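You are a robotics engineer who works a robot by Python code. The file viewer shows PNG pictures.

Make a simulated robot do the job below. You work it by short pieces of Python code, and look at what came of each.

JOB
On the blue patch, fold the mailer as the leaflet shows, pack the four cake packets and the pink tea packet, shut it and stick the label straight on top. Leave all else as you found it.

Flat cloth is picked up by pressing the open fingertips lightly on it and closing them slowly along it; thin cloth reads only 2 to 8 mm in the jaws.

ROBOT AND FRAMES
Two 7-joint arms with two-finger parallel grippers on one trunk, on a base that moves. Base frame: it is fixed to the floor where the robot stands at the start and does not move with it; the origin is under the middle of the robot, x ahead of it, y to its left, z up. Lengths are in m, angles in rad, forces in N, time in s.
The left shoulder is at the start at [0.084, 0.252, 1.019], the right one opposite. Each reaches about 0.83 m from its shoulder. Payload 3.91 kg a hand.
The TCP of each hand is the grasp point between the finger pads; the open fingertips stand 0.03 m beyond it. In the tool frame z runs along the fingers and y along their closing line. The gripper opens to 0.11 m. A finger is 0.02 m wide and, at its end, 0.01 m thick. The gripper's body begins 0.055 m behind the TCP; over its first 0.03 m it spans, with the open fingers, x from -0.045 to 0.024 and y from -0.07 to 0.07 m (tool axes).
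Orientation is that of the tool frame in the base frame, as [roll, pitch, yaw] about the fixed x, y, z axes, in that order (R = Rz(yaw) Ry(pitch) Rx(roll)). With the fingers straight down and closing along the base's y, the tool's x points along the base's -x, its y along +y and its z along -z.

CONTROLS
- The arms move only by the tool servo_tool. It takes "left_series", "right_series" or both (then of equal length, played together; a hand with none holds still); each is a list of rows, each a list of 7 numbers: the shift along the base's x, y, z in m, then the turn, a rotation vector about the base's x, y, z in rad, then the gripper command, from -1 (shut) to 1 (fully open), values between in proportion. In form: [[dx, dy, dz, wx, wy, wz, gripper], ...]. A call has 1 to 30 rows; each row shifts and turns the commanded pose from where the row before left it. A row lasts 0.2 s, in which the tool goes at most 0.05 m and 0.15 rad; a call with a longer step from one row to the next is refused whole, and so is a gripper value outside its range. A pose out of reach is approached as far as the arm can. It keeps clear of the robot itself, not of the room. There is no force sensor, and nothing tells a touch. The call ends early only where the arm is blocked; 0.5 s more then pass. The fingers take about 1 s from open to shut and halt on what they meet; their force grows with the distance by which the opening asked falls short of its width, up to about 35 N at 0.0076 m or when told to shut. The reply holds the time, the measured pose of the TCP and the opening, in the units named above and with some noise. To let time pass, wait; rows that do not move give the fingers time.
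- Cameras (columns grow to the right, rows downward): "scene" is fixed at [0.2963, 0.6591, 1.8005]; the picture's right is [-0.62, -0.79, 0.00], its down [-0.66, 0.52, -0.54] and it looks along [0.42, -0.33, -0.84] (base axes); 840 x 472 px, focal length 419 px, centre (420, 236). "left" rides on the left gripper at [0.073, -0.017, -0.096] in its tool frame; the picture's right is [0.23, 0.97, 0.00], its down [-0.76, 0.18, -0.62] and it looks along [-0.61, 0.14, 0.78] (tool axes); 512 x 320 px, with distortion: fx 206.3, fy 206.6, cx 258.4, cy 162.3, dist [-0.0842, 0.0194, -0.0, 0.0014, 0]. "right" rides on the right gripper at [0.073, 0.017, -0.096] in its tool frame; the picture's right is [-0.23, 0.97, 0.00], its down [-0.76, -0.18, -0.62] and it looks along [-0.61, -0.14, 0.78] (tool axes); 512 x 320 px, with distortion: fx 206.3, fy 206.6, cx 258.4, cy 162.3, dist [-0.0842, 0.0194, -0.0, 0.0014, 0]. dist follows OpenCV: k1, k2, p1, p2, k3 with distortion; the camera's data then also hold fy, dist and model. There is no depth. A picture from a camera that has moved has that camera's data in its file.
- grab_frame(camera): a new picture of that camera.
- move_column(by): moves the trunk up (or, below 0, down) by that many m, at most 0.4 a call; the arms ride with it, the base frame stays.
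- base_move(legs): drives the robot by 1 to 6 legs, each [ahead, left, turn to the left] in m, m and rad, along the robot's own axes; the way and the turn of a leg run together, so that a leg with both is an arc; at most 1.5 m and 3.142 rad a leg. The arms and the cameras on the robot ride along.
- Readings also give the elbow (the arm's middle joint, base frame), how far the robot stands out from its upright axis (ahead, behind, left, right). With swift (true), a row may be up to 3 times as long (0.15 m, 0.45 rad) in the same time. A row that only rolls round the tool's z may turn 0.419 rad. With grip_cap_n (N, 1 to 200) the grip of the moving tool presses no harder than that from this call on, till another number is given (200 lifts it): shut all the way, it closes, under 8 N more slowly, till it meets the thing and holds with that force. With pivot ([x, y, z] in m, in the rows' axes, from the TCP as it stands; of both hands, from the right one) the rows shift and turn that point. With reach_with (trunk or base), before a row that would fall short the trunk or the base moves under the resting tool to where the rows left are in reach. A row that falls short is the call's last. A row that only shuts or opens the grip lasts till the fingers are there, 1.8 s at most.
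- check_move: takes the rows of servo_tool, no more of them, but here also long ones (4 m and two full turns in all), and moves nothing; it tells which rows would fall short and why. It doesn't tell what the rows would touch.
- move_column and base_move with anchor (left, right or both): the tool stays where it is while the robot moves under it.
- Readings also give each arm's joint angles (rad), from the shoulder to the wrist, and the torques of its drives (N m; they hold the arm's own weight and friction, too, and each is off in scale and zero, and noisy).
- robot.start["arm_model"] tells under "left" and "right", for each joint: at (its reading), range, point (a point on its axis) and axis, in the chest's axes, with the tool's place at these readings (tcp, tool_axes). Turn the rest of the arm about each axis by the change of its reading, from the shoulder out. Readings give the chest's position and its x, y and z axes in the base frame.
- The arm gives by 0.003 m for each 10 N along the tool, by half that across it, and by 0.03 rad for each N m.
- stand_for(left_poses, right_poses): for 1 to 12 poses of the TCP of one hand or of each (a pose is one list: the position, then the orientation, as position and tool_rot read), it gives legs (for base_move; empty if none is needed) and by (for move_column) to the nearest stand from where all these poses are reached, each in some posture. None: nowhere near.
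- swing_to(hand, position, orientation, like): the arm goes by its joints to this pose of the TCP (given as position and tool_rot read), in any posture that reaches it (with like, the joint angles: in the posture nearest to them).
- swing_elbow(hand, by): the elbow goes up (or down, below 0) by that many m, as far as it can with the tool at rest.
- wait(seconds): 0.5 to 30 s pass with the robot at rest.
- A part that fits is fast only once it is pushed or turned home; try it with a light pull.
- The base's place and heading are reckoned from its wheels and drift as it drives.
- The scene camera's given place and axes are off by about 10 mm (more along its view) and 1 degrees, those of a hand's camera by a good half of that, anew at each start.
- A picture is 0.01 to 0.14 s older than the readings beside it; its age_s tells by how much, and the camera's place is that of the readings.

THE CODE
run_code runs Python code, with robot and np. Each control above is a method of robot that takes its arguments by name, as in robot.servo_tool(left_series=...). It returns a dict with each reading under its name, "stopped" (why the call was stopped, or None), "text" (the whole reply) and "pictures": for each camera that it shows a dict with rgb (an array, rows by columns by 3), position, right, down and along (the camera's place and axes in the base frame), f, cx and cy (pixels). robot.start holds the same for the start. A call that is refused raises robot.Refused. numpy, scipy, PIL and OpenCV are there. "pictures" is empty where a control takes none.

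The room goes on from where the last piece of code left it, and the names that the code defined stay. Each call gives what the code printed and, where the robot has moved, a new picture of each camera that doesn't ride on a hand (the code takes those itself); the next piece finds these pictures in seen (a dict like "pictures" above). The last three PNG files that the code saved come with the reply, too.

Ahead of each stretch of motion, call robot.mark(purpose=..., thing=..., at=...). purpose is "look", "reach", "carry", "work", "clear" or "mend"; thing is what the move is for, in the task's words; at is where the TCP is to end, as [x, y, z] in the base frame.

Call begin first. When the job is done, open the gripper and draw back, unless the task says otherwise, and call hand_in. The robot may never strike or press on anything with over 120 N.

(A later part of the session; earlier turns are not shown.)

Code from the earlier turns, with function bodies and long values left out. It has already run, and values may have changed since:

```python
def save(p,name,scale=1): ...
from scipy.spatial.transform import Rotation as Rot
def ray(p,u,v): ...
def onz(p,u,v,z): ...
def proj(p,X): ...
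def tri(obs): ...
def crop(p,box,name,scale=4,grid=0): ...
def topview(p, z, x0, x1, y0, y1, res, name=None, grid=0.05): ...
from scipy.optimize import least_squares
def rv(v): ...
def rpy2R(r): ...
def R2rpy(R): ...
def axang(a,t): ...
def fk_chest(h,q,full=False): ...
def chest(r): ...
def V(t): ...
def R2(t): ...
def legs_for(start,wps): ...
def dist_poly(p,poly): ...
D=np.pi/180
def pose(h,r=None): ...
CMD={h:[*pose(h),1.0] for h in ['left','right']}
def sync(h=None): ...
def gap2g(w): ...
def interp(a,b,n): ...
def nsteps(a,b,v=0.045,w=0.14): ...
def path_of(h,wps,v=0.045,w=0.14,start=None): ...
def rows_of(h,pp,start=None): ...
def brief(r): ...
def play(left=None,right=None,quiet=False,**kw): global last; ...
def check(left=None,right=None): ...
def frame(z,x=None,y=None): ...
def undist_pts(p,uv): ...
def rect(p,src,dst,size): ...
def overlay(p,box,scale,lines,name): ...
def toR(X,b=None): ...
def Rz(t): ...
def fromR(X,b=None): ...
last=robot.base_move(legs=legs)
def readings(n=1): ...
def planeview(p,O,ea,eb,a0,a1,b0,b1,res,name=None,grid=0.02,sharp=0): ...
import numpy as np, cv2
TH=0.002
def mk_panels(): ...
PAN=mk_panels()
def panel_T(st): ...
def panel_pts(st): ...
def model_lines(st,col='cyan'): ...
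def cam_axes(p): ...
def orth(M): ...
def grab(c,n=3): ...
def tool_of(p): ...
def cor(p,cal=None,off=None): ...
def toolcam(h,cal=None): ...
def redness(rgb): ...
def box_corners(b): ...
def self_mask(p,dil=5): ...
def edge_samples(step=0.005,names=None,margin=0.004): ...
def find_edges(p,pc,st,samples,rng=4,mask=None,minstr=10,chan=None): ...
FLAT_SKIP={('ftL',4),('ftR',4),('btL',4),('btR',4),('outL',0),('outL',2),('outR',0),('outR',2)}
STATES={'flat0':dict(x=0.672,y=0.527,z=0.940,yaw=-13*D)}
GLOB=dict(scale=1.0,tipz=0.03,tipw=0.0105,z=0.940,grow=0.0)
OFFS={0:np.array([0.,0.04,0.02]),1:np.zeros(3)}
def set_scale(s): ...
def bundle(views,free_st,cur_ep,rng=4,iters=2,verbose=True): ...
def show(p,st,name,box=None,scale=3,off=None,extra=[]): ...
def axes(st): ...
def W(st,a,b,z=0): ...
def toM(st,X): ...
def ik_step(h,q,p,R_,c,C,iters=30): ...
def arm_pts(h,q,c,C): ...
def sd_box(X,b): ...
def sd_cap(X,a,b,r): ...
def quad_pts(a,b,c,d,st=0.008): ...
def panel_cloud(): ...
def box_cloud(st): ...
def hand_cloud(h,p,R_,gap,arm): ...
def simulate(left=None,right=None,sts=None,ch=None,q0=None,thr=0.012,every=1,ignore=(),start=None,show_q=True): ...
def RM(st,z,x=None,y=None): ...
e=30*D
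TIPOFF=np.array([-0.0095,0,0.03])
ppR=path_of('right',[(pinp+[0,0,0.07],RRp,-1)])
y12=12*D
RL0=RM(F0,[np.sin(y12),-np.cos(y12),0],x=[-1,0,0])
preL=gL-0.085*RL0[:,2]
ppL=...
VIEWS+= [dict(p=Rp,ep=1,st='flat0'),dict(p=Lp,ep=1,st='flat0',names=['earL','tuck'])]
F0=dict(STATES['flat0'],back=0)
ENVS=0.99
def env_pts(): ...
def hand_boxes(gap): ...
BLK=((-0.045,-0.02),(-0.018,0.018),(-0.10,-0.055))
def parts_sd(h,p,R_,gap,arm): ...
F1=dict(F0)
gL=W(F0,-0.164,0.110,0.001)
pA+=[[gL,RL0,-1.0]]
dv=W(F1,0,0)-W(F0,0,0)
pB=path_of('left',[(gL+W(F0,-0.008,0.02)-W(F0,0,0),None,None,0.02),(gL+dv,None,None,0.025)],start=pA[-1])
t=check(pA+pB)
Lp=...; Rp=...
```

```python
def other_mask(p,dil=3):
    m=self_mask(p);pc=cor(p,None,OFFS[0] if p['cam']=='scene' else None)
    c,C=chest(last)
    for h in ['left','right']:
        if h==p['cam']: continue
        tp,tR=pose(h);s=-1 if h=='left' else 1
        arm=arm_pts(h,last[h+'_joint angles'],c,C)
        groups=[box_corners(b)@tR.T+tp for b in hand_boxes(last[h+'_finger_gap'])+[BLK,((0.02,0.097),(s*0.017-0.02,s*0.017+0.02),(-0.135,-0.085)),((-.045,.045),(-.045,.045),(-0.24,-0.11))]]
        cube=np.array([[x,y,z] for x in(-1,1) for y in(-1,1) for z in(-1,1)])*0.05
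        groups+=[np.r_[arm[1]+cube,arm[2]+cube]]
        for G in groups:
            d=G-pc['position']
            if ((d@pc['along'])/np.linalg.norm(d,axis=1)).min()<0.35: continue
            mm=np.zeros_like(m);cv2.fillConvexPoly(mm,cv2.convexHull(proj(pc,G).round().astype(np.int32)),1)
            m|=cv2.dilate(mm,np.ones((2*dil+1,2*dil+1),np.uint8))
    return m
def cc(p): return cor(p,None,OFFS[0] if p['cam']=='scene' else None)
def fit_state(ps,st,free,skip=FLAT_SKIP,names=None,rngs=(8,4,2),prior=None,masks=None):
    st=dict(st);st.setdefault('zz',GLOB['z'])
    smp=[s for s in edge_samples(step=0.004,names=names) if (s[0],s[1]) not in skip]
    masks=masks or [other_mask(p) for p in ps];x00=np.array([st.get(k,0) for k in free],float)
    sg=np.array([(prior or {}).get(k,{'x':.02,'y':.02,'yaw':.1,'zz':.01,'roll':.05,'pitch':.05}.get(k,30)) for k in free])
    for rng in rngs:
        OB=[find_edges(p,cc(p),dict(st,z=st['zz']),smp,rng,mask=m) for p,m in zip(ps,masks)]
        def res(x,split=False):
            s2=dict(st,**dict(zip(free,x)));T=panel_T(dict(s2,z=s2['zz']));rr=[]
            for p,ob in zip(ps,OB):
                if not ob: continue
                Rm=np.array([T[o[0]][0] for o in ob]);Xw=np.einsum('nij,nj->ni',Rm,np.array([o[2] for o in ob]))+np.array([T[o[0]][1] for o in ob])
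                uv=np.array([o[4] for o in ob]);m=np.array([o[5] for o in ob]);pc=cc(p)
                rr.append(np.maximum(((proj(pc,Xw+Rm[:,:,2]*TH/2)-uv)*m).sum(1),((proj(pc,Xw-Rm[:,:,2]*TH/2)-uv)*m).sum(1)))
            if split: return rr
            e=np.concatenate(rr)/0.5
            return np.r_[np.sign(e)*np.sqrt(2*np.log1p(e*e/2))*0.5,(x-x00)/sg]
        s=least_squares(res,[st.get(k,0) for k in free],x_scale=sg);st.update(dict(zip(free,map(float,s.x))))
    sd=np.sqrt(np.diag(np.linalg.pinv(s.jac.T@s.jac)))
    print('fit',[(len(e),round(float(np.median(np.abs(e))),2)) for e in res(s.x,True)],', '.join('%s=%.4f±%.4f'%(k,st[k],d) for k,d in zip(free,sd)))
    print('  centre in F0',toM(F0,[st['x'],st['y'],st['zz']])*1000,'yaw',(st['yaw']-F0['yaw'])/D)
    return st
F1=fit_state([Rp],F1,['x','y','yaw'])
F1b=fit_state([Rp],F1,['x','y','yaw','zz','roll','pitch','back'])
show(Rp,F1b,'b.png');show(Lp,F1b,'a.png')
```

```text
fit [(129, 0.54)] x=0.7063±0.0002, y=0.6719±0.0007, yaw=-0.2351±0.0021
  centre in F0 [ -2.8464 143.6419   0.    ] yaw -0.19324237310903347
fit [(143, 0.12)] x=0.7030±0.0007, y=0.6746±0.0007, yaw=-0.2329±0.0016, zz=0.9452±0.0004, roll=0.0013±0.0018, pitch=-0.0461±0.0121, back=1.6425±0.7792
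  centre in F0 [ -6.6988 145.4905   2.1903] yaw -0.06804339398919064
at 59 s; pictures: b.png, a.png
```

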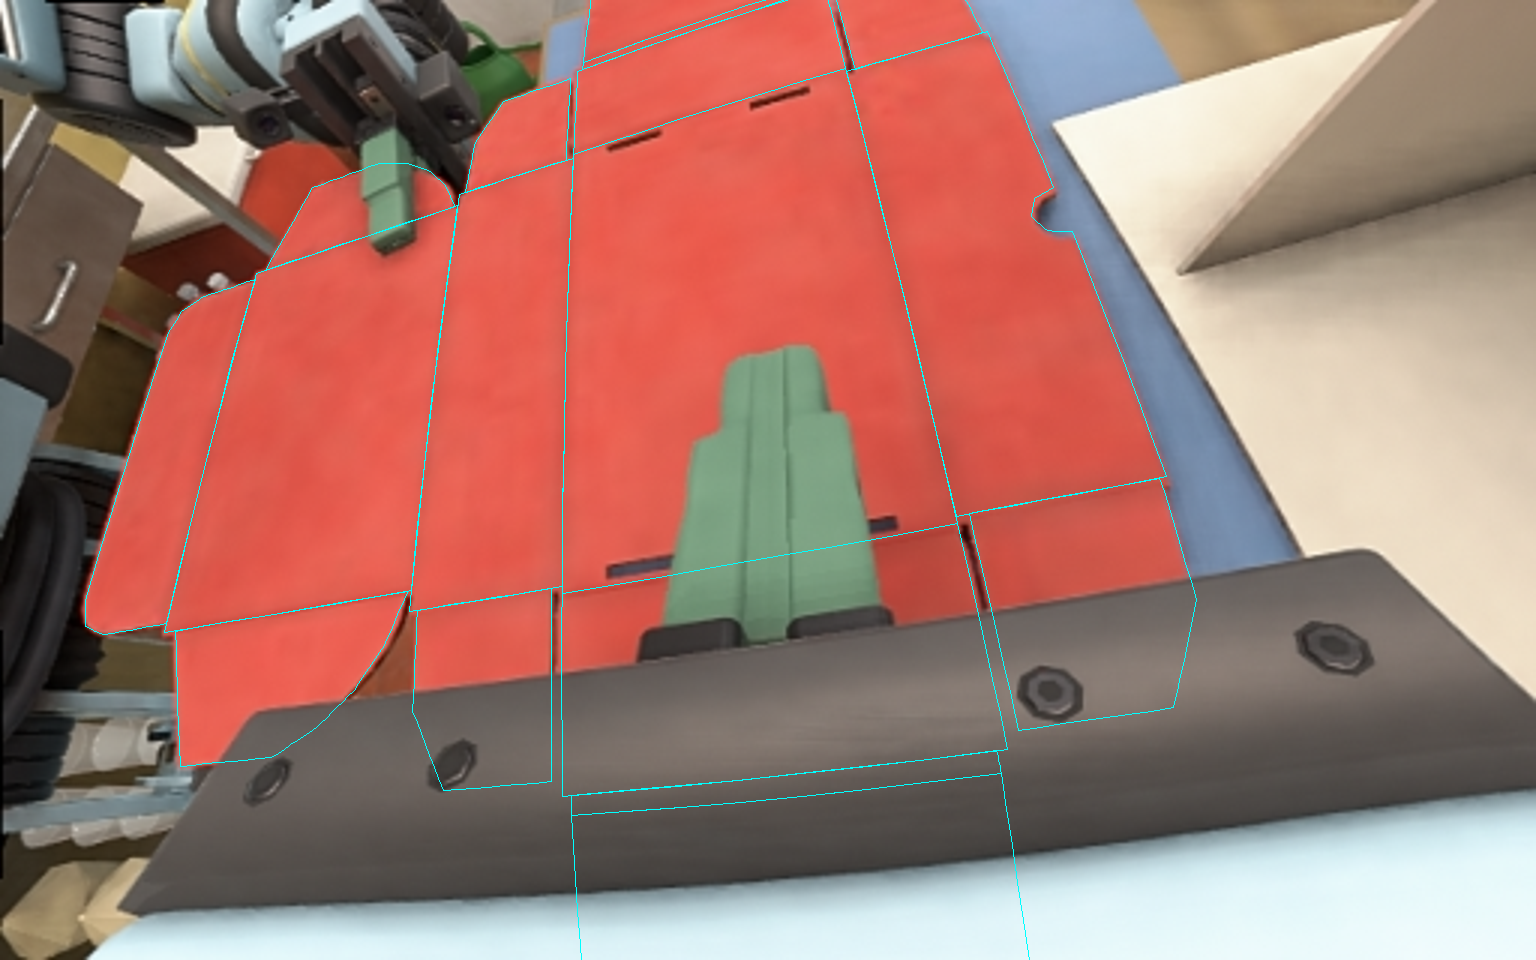

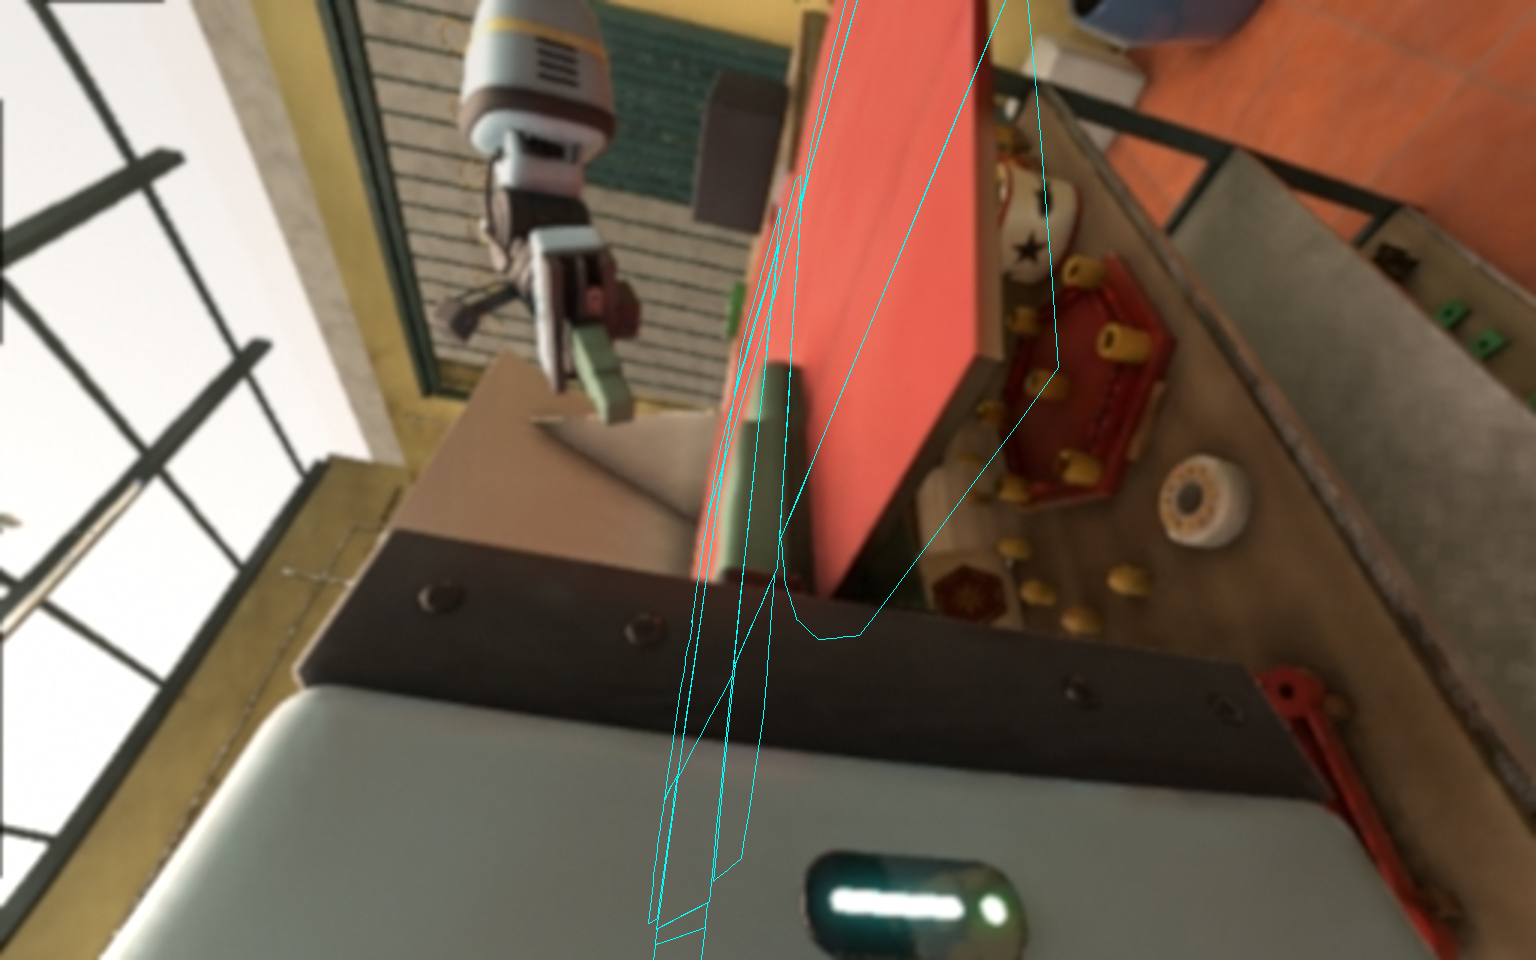

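```python
F1=dict(x=0.7040,y=0.6735,yaw=-0.2335)
def meas(h,n=4):
    ps=[robot.grab_frame(camera=h)['pictures'][h] for i in range(n)]
    p=dict(cam=h,position=np.mean([q['position'] for q in ps],0));C=orth(np.mean([cam_axes(q) for q in ps],0));p['right'],p['down'],p['along']=C.T
    return tool_of(p)
def err(h,n=4):
    p,R_=meas(h,n);return (p-CMD[h][0])*1000,Rot.from_matrix(R_@CMD[h][1].T).as_rotvec()
print(err('left'),err('right'))
RRp=RM(F1,[0,np.cos(e),-np.sin(e)],x=[0,np.sin(e),np.cos(e)]) if np.isscalar(e) else None
e30=30*D;RRp=RM(F1,[0,np.cos(e30),-np.sin(e30)],x=[0,np.sin(e30),np.cos(e30)])
pinp=W(F1,0.025,-0.086,0.002)-RRp@TIPOFF
pR=path_of('right',[(pinp+[0,0,0.012],RRp,-1,0.03),(pinp+[0,0,-0.0035],RRp,-1,0.008)])
pL=path_of('left',[(CMD['left'][0]+[0,0,0.001],None,None)]);pL=pL*1+[[pL[0][0],pL[0][1],gap2g(0.008)]]
robot.mark(purpose='reach',thing='mailer',at=list(map(float,pinp)))
play(pL,pR)
print(err('left'),err('right'))
Rp=grab('right',4)
F1=fit_state([Rp],F1,['x','y','yaw'])
F1b=fit_state([Rp],F1,['x','y','yaw','zz','roll','pitch','back'])
show(Rp,F1,'b.png')
```

```text
(array([ 0.4666, -0.233 ,  0.4055]), array([-0.005 , -0.0059, -0.0051])) (array([0.0676, 0.5948, 0.2332]), array([0.0005, 0.0016, 0.002 ]))
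t=60.3 stopped=None
 left p=[0.5669 0.8136 0.9431] err(mm)=[ 0.8 -0.7 -1.9] rot_err=[-0.003 -0.007 -0.004] gap=0.0088 q=[ 0.25  0.55 -0.29  1.89 -1.12  0.99 -3.02] tq=[ 4.8  3.7  5.2  6.5  1.2 -0.1 -0. ]
 right p=[0.7047 0.5639 0.9697] err(mm)=[1.2 0.5 5. ] rot_err=[ 0.01  -0.006  0.003] gap=0.0001 q=[ 1.6   0.62 -1.67  1.27 -0.56  0.82 -1.49] tq=[14.1 -0.5  2.9 -1.8 -0.8 -0.  -0.2]
 left joints allow a turn about the tool's z of: [0.0, -6.283] | right joints allow a turn about the tool's z of: [5.061, -1.745]
(array([ 0.2329, -0.7995,  0.5183]), array([-0.005 , -0.0046, -0.0032])) (array([1.4831, 1.7442, 4.6632]), array([ 0.0095, -0.0067,  0.0055]))
fit [(65, 0.38)] x=0.7041±0.0002, y=0.6732±0.0009, yaw=-0.2331±0.0032
  centre in F0 [ -5.2856 144.4035   0.    ] yaw -0.07894791487631549
fit [(62, 0.08)] x=0.7023±0.0024, y=0.6769±0.0013, yaw=-0.2286±0.0037, zz=0.9433±0.0013, roll=0.0042±0.0055, pitch=-0.0260±0.0340, back=0.9703±2.9532
  centre in F0 [ -7.9038 147.5846   0.3157] yaw 0.18165803353287163
at 60 s; pictures: scene, b.png
```

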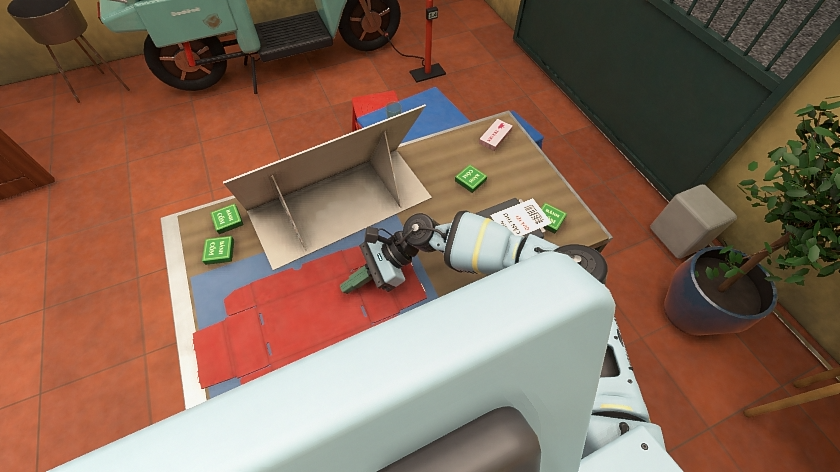

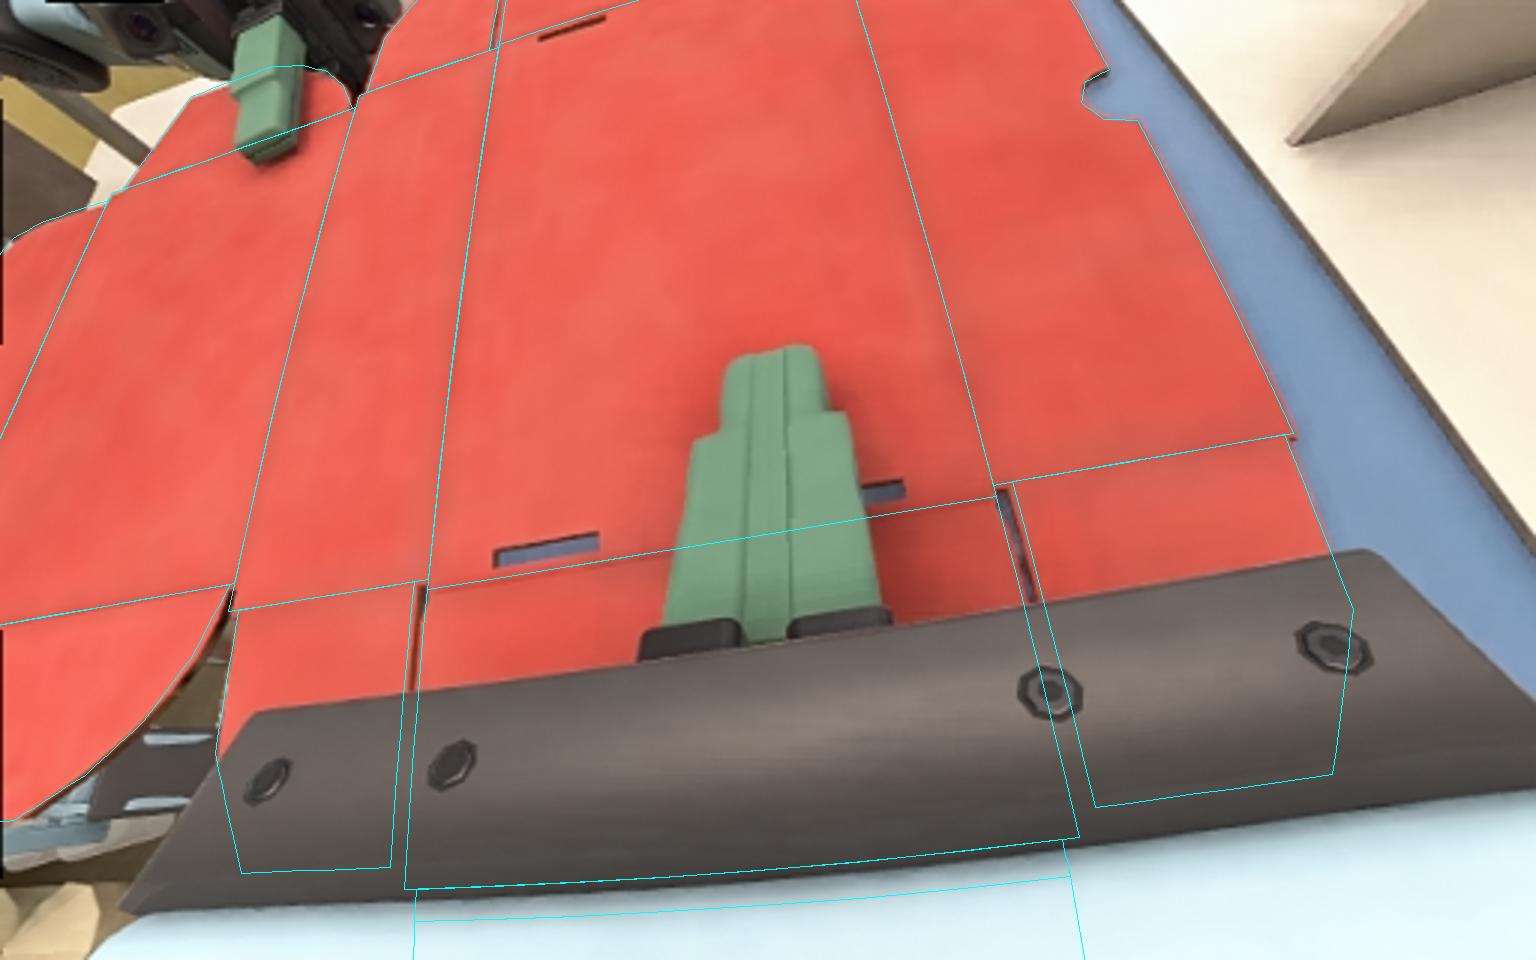

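```python
GLOB['z']=0.9435;F1['zz']=GLOB['z']
def hinge(st,n):
    T=panel_T(dict(st,z=st.get('zz',GLOB['z'])));Rp_,tp=T[PAN[n]['par']];h,ax=PAN[n]['h']
    return Rp_@h+tp,Rp_@ax
def arc(start,o,ax,angs,g=None):
    return [[o+rv(ax*a*D)@(start[0]-o),rv(ax*a*D)@start[1],start[2] if g is None else g] for a in angs]
o,ax=hinge(F1,'back')
L_start=list(CMD['left'])
angs=np.linspace(0,110,17)[1:]
pL=arc(L_start,o,ax,angs)
simulate(pL,None,[dict(F1,back=a) for a in angs],thr=0.012)
t=check(pL);print(t)
```

```text
('left', 'body', 'earL') 2.7 mm @9
   ('left', 'fingers', 'earL') 3.5 mm @2
   ('left', 'fingers', 'lid') 3.5 mm @2
   ('right', 'body', 'btR') 4.0 mm @15
   ('right', 'body', 'inR') 8.8 mm @0
   ('right', 'body', 'outR') 10.3 mm @0
   ('right', 'body', 'spR') 8.8 mm @0
   ('right', 'body', 'table') 10.4 mm @0
   ('right', 'fingers', 'base') -2.2 mm @0
   ('right', 'fingers', 'outR') 7.7 mm @0
   ('right', 'fingers', 'table') 0.3 mm @0
left q end [ 1.07  0.62 -0.75  1.42 -0.93  1.23 -0.96] margin [1.43 0.99 1.81 0.51 1.71 0.78 0.17] elbow [-0.308  0.551  0.1  ]
every row is in reach
at 60 s; pictures: scene
```

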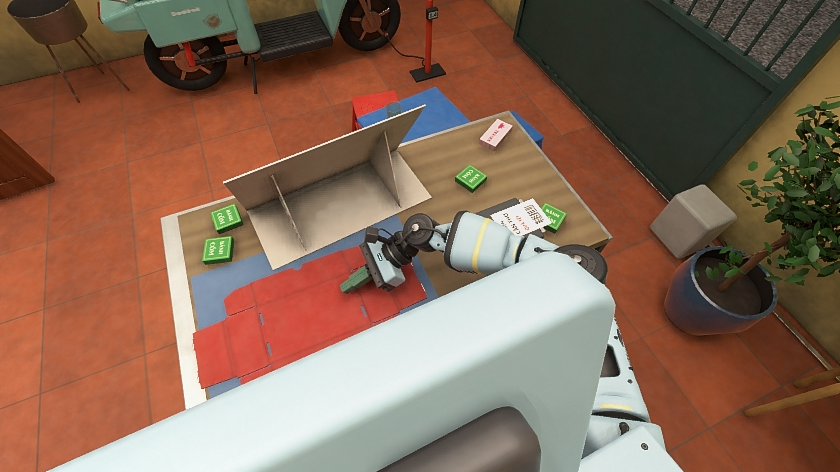

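```python
robot.mark(purpose='work',thing='mailer back wall',at=list(map(float,pL[-1][0])))
play(pL[:6])
print(err('left'),err('right'))
Rp=grab('right',3);Lp=grab('left',2)
st=fit_state([Rp],dict(F1,back=angs[5]),['x','y','yaw','back','lid'])
show(Rp,st,'b.png');show(Lp,st,'a.png')
```

```text
t=62.0 stopped=None
 left p=[0.5889 0.8095 1.0125] err(mm)=[-1.7  1.1  1.7] rot_err=[ 0.     0.003 -0.006] gap=0.0094 q=[ 0.52  0.75 -0.45  2.   -1.15  0.89 -2.  ] tq=[ 8.   4.2  8.1  5.3  1.5 -0.7 -0. ]
 right p=[0.7058 0.5633 0.9728] err(mm)=[ 2.3 -0.1  8.1] rot_err=[ 0.013 -0.008  0.002] gap=0.0001 q=[ 1.6   0.62 -1.67  1.27 -0.56  0.82 -1.49] tq=[13.1 -0.9  1.5 -1.2 -1.2  0.  -0.2]
 left joints allow a turn about the tool's z of: [1.047, -6.283]
(array([-2.1249, -0.2698,  2.5592]), array([-0.0006,  0.0026, -0.0052])) (array([ 0.8097, -0.2511,  6.431 ]), array([ 0.0148, -0.0073,  0.0021]))
fit [(27, 0.04)] x=0.7098±0.0032, y=0.6655±0.0098, yaw=-0.3166±0.0036, back=41.2500±30.0000, lid=0.0000±30.0000
  centre in F0 [  1.9663 138.2383   0.    ] yaw -4.859660695480543
at 62 s; pictures: scene, b.png, a.png
```

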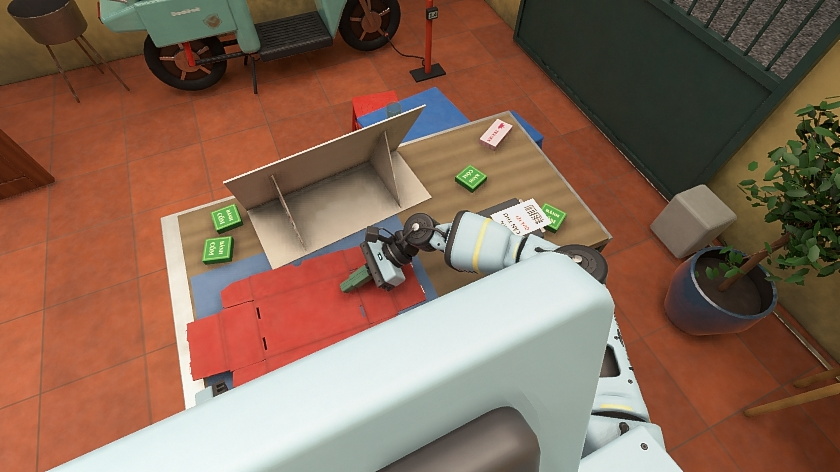

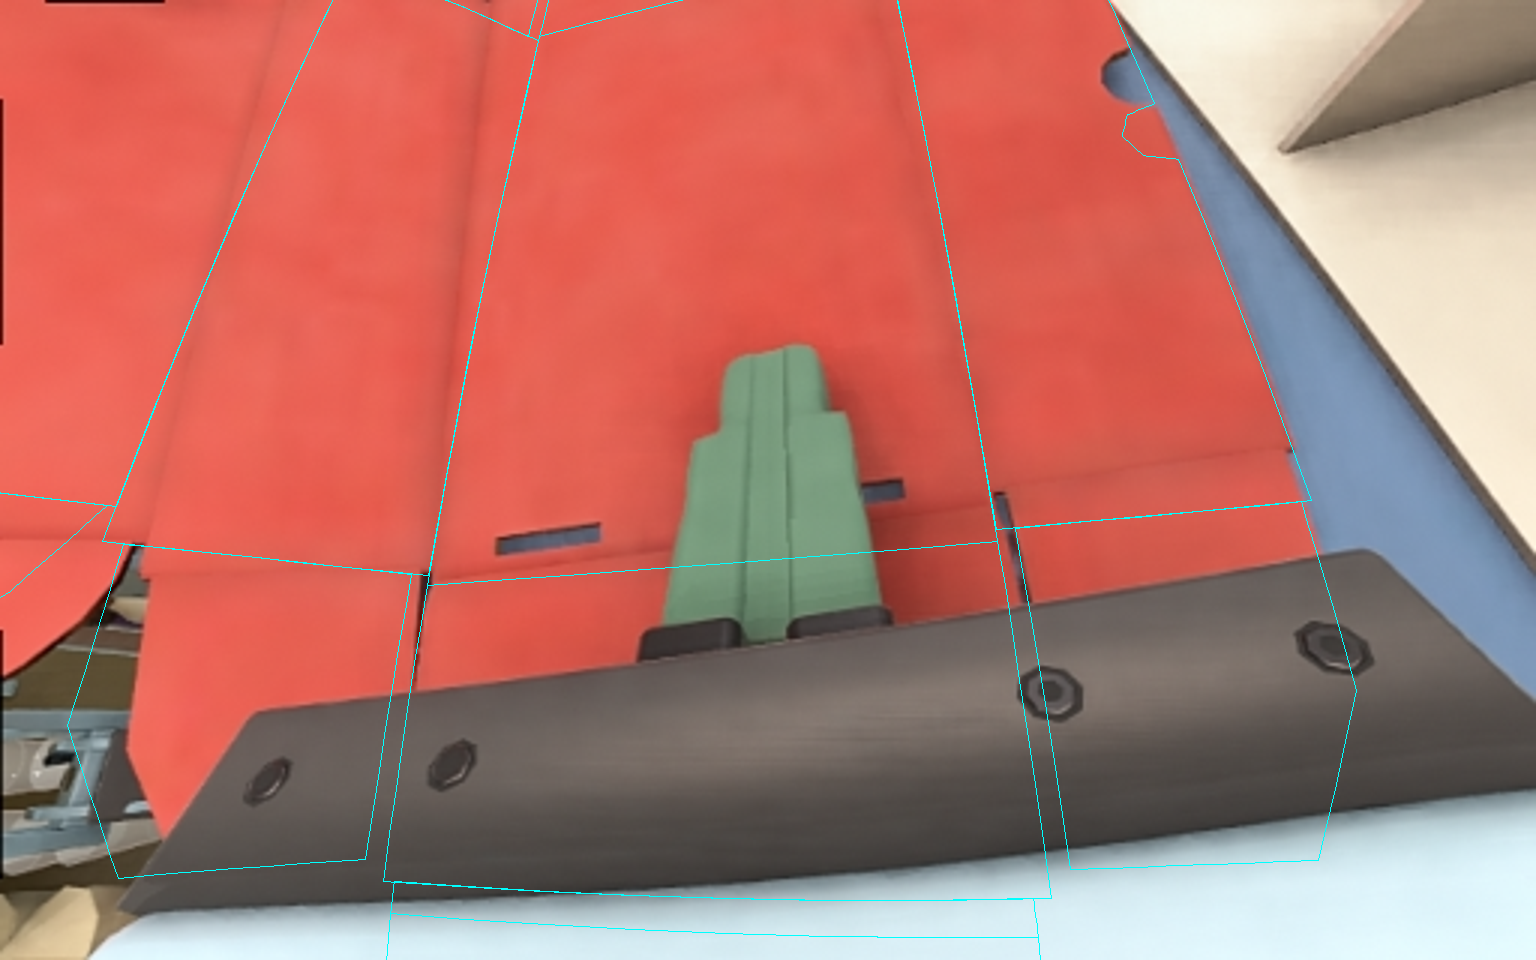

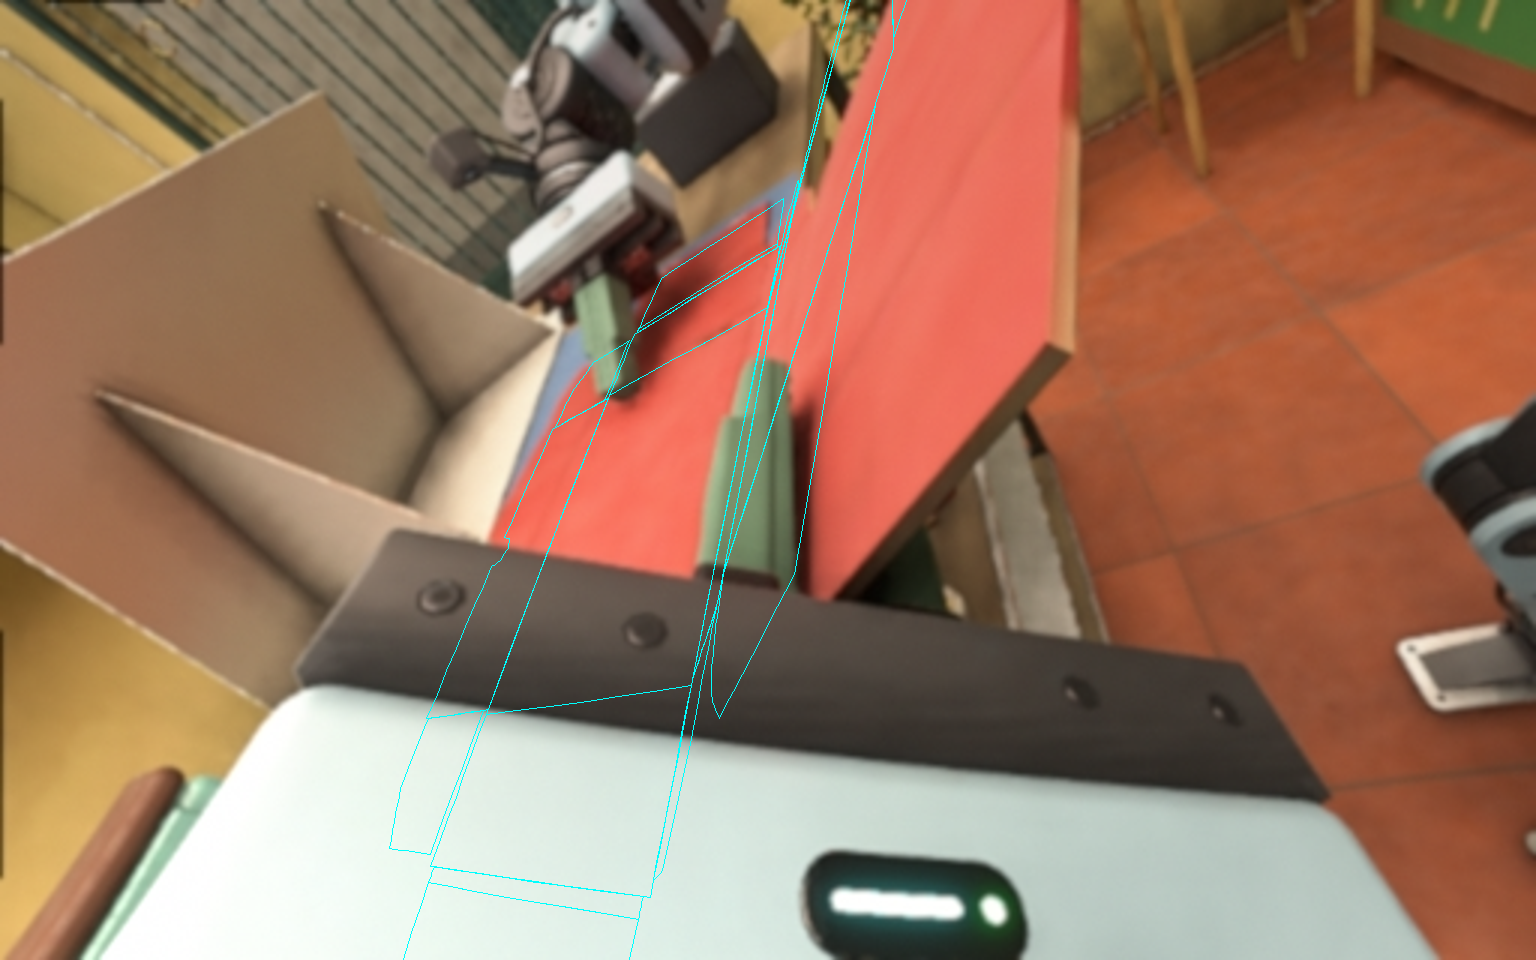

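```python
def fit_pts(obs,st,free,prior=None):
    st=dict(st);st.setdefault('zz',GLOB['z']);x00=np.array([st.get(k,0) for k in free],float)
    sg=np.array([(prior or {}).get(k,{'x':.02,'y':.02,'yaw':.1,'zz':.02,'roll':.2,'pitch':.2}.get(k,40)) for k in free])
    def res(x):
        s2=dict(st,**dict(zip(free,x)));T=panel_T(dict(s2,z=s2['zz']));r=[]
        for p,n,ab,uv in obs:
            X=T[n][0]@np.array([ab[0],ab[1],0])/1000*GLOB['scale']+T[n][1]
            r.append(proj(cc(p),X)[0]-np.array(uv))
        return np.r_[np.concatenate(r),(x-x00)/sg]
    s=least_squares(res,x00,x_scale=sg,loss='soft_l1');st.update(dict(zip(free,map(float,s.x))))
    sd=np.sqrt(np.diag(np.linalg.pinv(s.jac.T@s.jac)))
    print('res',np.round(s.fun[:2*len(obs)],1));print(', '.join('%s=%.4f±%.4f'%(k,st[k],d) for k,d in zip(free,sd)))
    print('  centre in F0',toM(F0,[st['x'],st['y'],st['zz']])*1000,'yaw',(st['yaw']-F0['yaw'])/D)
    return st
def u3(u,v,s=3): return (u/s-0.5,v/s-0.5)
Sp=grab('scene',1)
obs=[(Rp,'base',(-68,-109),u3(425,582)),(Rp,'base',(68,-109),u3(995,497)),(Rp,'back',(-132.5,-106.5),u3(143,578)),(Rp,'front',(131,-106.5),u3(1290,450)),(Rp,'front',(131,-11),u3(1152,103)),(Rp,'front',(131,11),u3(1130,52)),(Rp,'btR',(-127.5,-143),u3(128,748)),
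(Sp,'inL',(61.5,243),(187,323.5)),(Sp,'inL',(-61.5,243),(191,380)),(Lp,'earL',(-238,154),u3(1062,348))]
fr=['x','y','yaw','zz','roll','pitch','back','lid','front']
st=fit_pts(obs,dict(F1,back=30),fr)
st=fit_state([Rp,Lp],st,fr+['outR','outL'],rngs=(4,2))
show(Rp,st,'b.png');show(Lp,st,'a.png');show(Sp,st,'c.png',box=(160,200,480,420),scale=5,off=OFFS[0])
print({n:np.round(toM(F1,v.mean(0))*1000) for n,v in panel_pts(dict(st,z=st['zz'])).items()})
```

```text
res [-0.  -0.4 -0.1  0.3 -1.3  0.7  0.5 -0.3  0.6  2.  -0.6 -0.3  0.7 -1.3 -1.2 -0.4  1.8  0.6  0.  -0. ]
x=0.7056±0.0006, y=0.6709±0.0004, yaw=-0.2652±0.0030, zz=0.9544±0.0013, roll=0.0726±0.0037, pitch=-0.0298±0.0231, back=25.6461±2.5872, lid=15.4547±2.5089, front=-6.2329±3.1632
  centre in F0 [ -3.3403 142.5422  10.9295] yaw -1.9196721060328585
fit [(39, 0.1), (55, 0.21)] x=0.7020±0.0006, y=0.6699±0.0008, yaw=-0.2716±0.0055, zz=0.9470±0.0033, roll=0.0688±0.0089, pitch=-0.0827±0.0428, back=44.9205±2.9199, lid=-4.9942±2.2439, front=-0.2224±7.8680, outR=0.9496±1.0866, outL=0.0000±30.0000
  centre in F0 [ -6.5911 140.7588   3.4797] yaw -2.2854090797526574
{'base': array([-1., -4.,  4.]), 'front': array([110.,  -8.,  14.]), 'back': array([-92.,  -1.,  19.]), 'lid': array([-169.,   -3.,   77.]), 'tuck': array([-252.,   -4.,  135.]), 'ftL': array([104., 129.,  22.]), 'btL': array([-89., 135.,  30.]), 'earL': array([-154.,  124.,   78.]), 'outL': array([  4., 135.,  14.]), 'spL': array([  5., 170.,  16.]), 'inL': array([  6., 204.,  19.]), 'ftR': array([  94., -144.,    3.]), 'btR': array([ -99., -138.,   12.]), 'earR': array([-163., -129.,   60.]), 'outR': array([  -6., -143.,   -5.]), 'spR': array([  -8., -178.,   -6.]), 'inR': array([  -9., -211.,   -8.])}
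at 62 s; pictures: b.png, a.png, c.png
```

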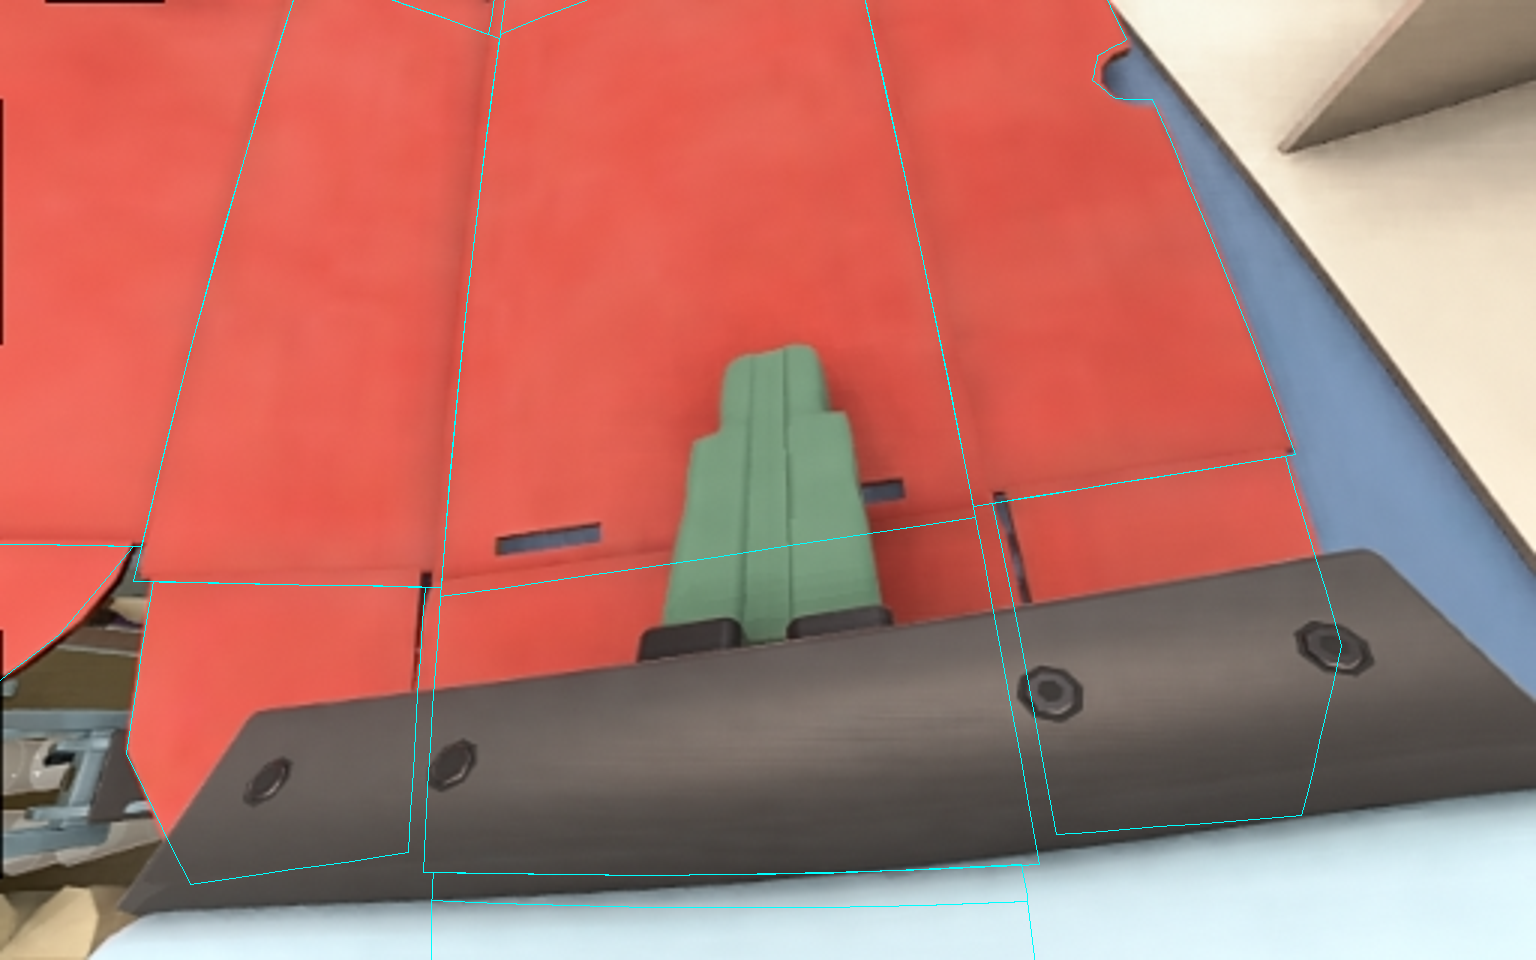

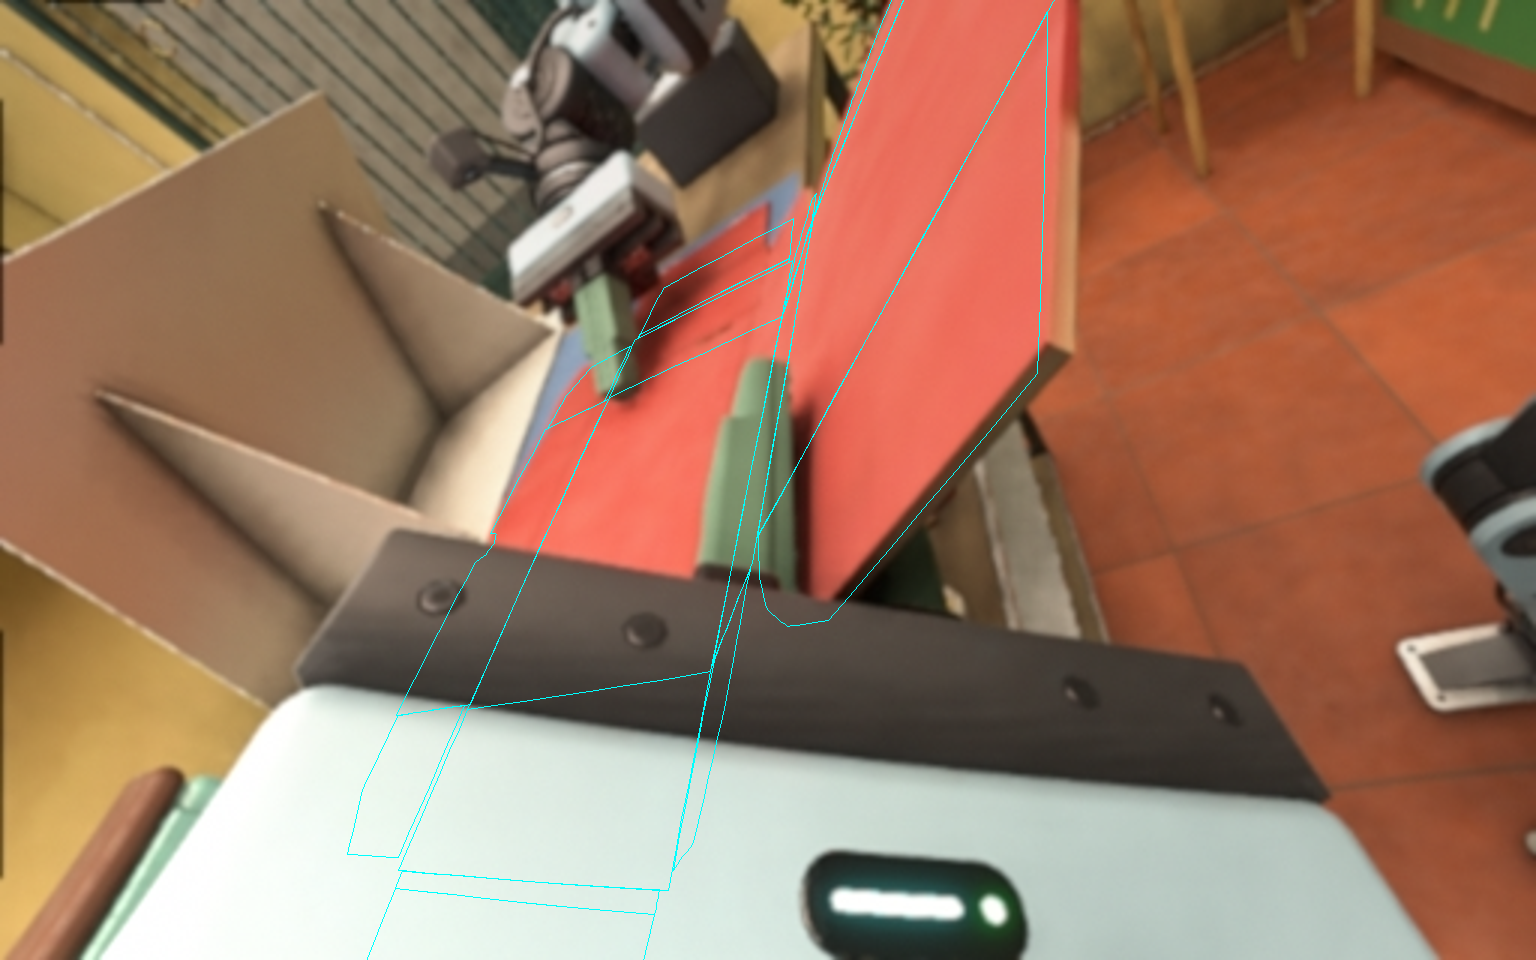

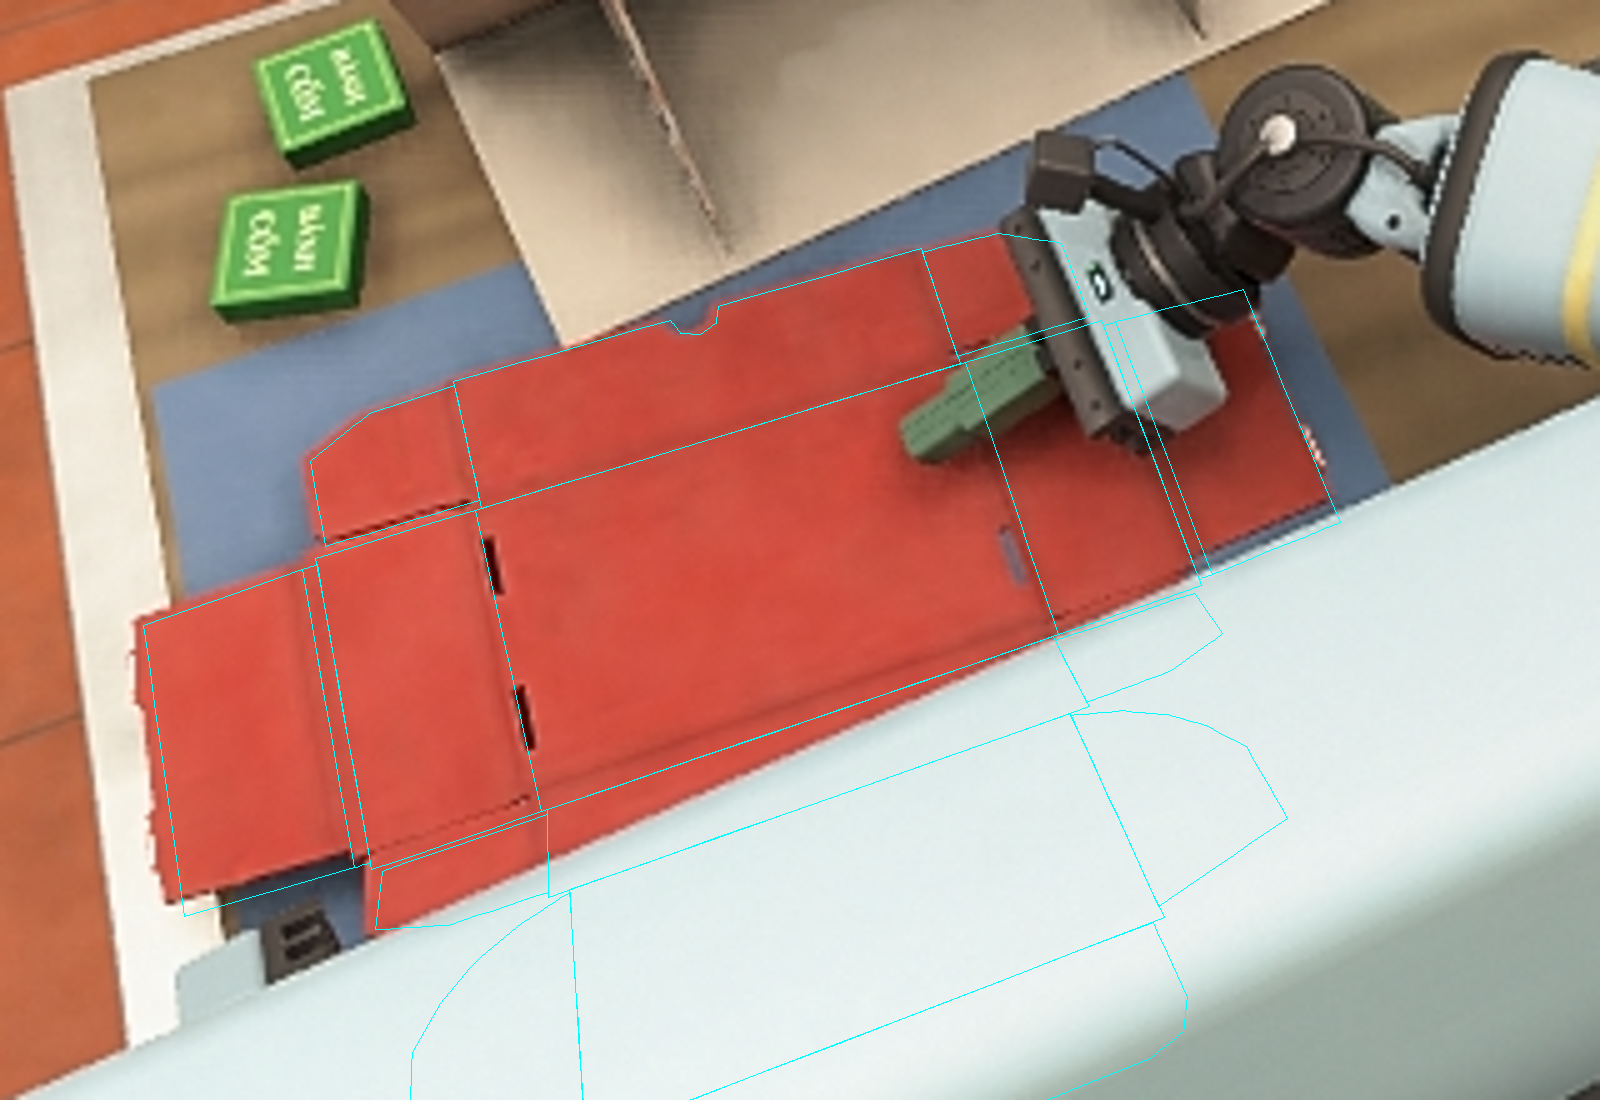

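```python
robot.mark(purpose='mend',thing='mailer back wall',at=list(map(float,CMD['left'][0])))
play([[CMD['left'][0],CMD['left'][1],-1.0]])
print(err('left'),err('right'))
Rp=grab('right',3);Lp=grab('left',3);Sp=grab('scene',1)
st=fit_pts(obs,dict(F1,back=30),fr)
show(Rp,st,'b.png');show(Lp,st,'a.png');crop(Sp,(160,200,480,420),'c.png',5,20)
```

```text
t=62.6 stopped=None
 left p=[0.5892 0.8073 1.0138] err(mm)=[-1.4 -1.1  3. ] rot_err=[ 0.006 -0.001 -0.009] gap=0.0027 q=[ 0.52  0.75 -0.46  2.   -1.16  0.9  -2.  ] tq=[ 8.   4.5  8.5  5.6  1.4 -0.9 -0.1]
 right p=[0.7059 0.5632 0.9726] err(mm)=[ 2.4 -0.2  7.9] rot_err=[ 0.012 -0.007  0.002] gap=0.0001 q=[ 1.6   0.62 -1.67  1.27 -0.56  0.82 -1.49] tq=[13.1 -1.3  1.9 -1.3 -1.2  0.  -0.2]
 left joints allow a turn about the tool's z of: [1.047, -6.283]
(array([-2.5769, -1.9573,  3.1774]), array([ 0.0065,  0.0011, -0.0082])) (array([ 0.9131, -0.3215,  6.0982]), array([ 0.0141, -0.0071,  0.0018]))
res [-0.  -0.4 -0.1  0.3 -1.3  0.7  0.5 -0.3  0.6  2.  -0.6 -0.3  0.7 -1.3 -1.2 -0.4  1.8  0.6  0.  -0. ]
x=0.7056±0.0006, y=0.6709±0.0004, yaw=-0.2652±0.0030, zz=0.9544±0.0013, roll=0.0726±0.0037, pitch=-0.0298±0.0231, back=25.6461±2.5872, lid=15.4547±2.5089, front=-6.2329±3.1632
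  centre in F0 [ -3.3403 142.5422  10.9295] yaw -1.9196721060328585
at 63 s; pictures: scene, b.png, a.png, c.png
```

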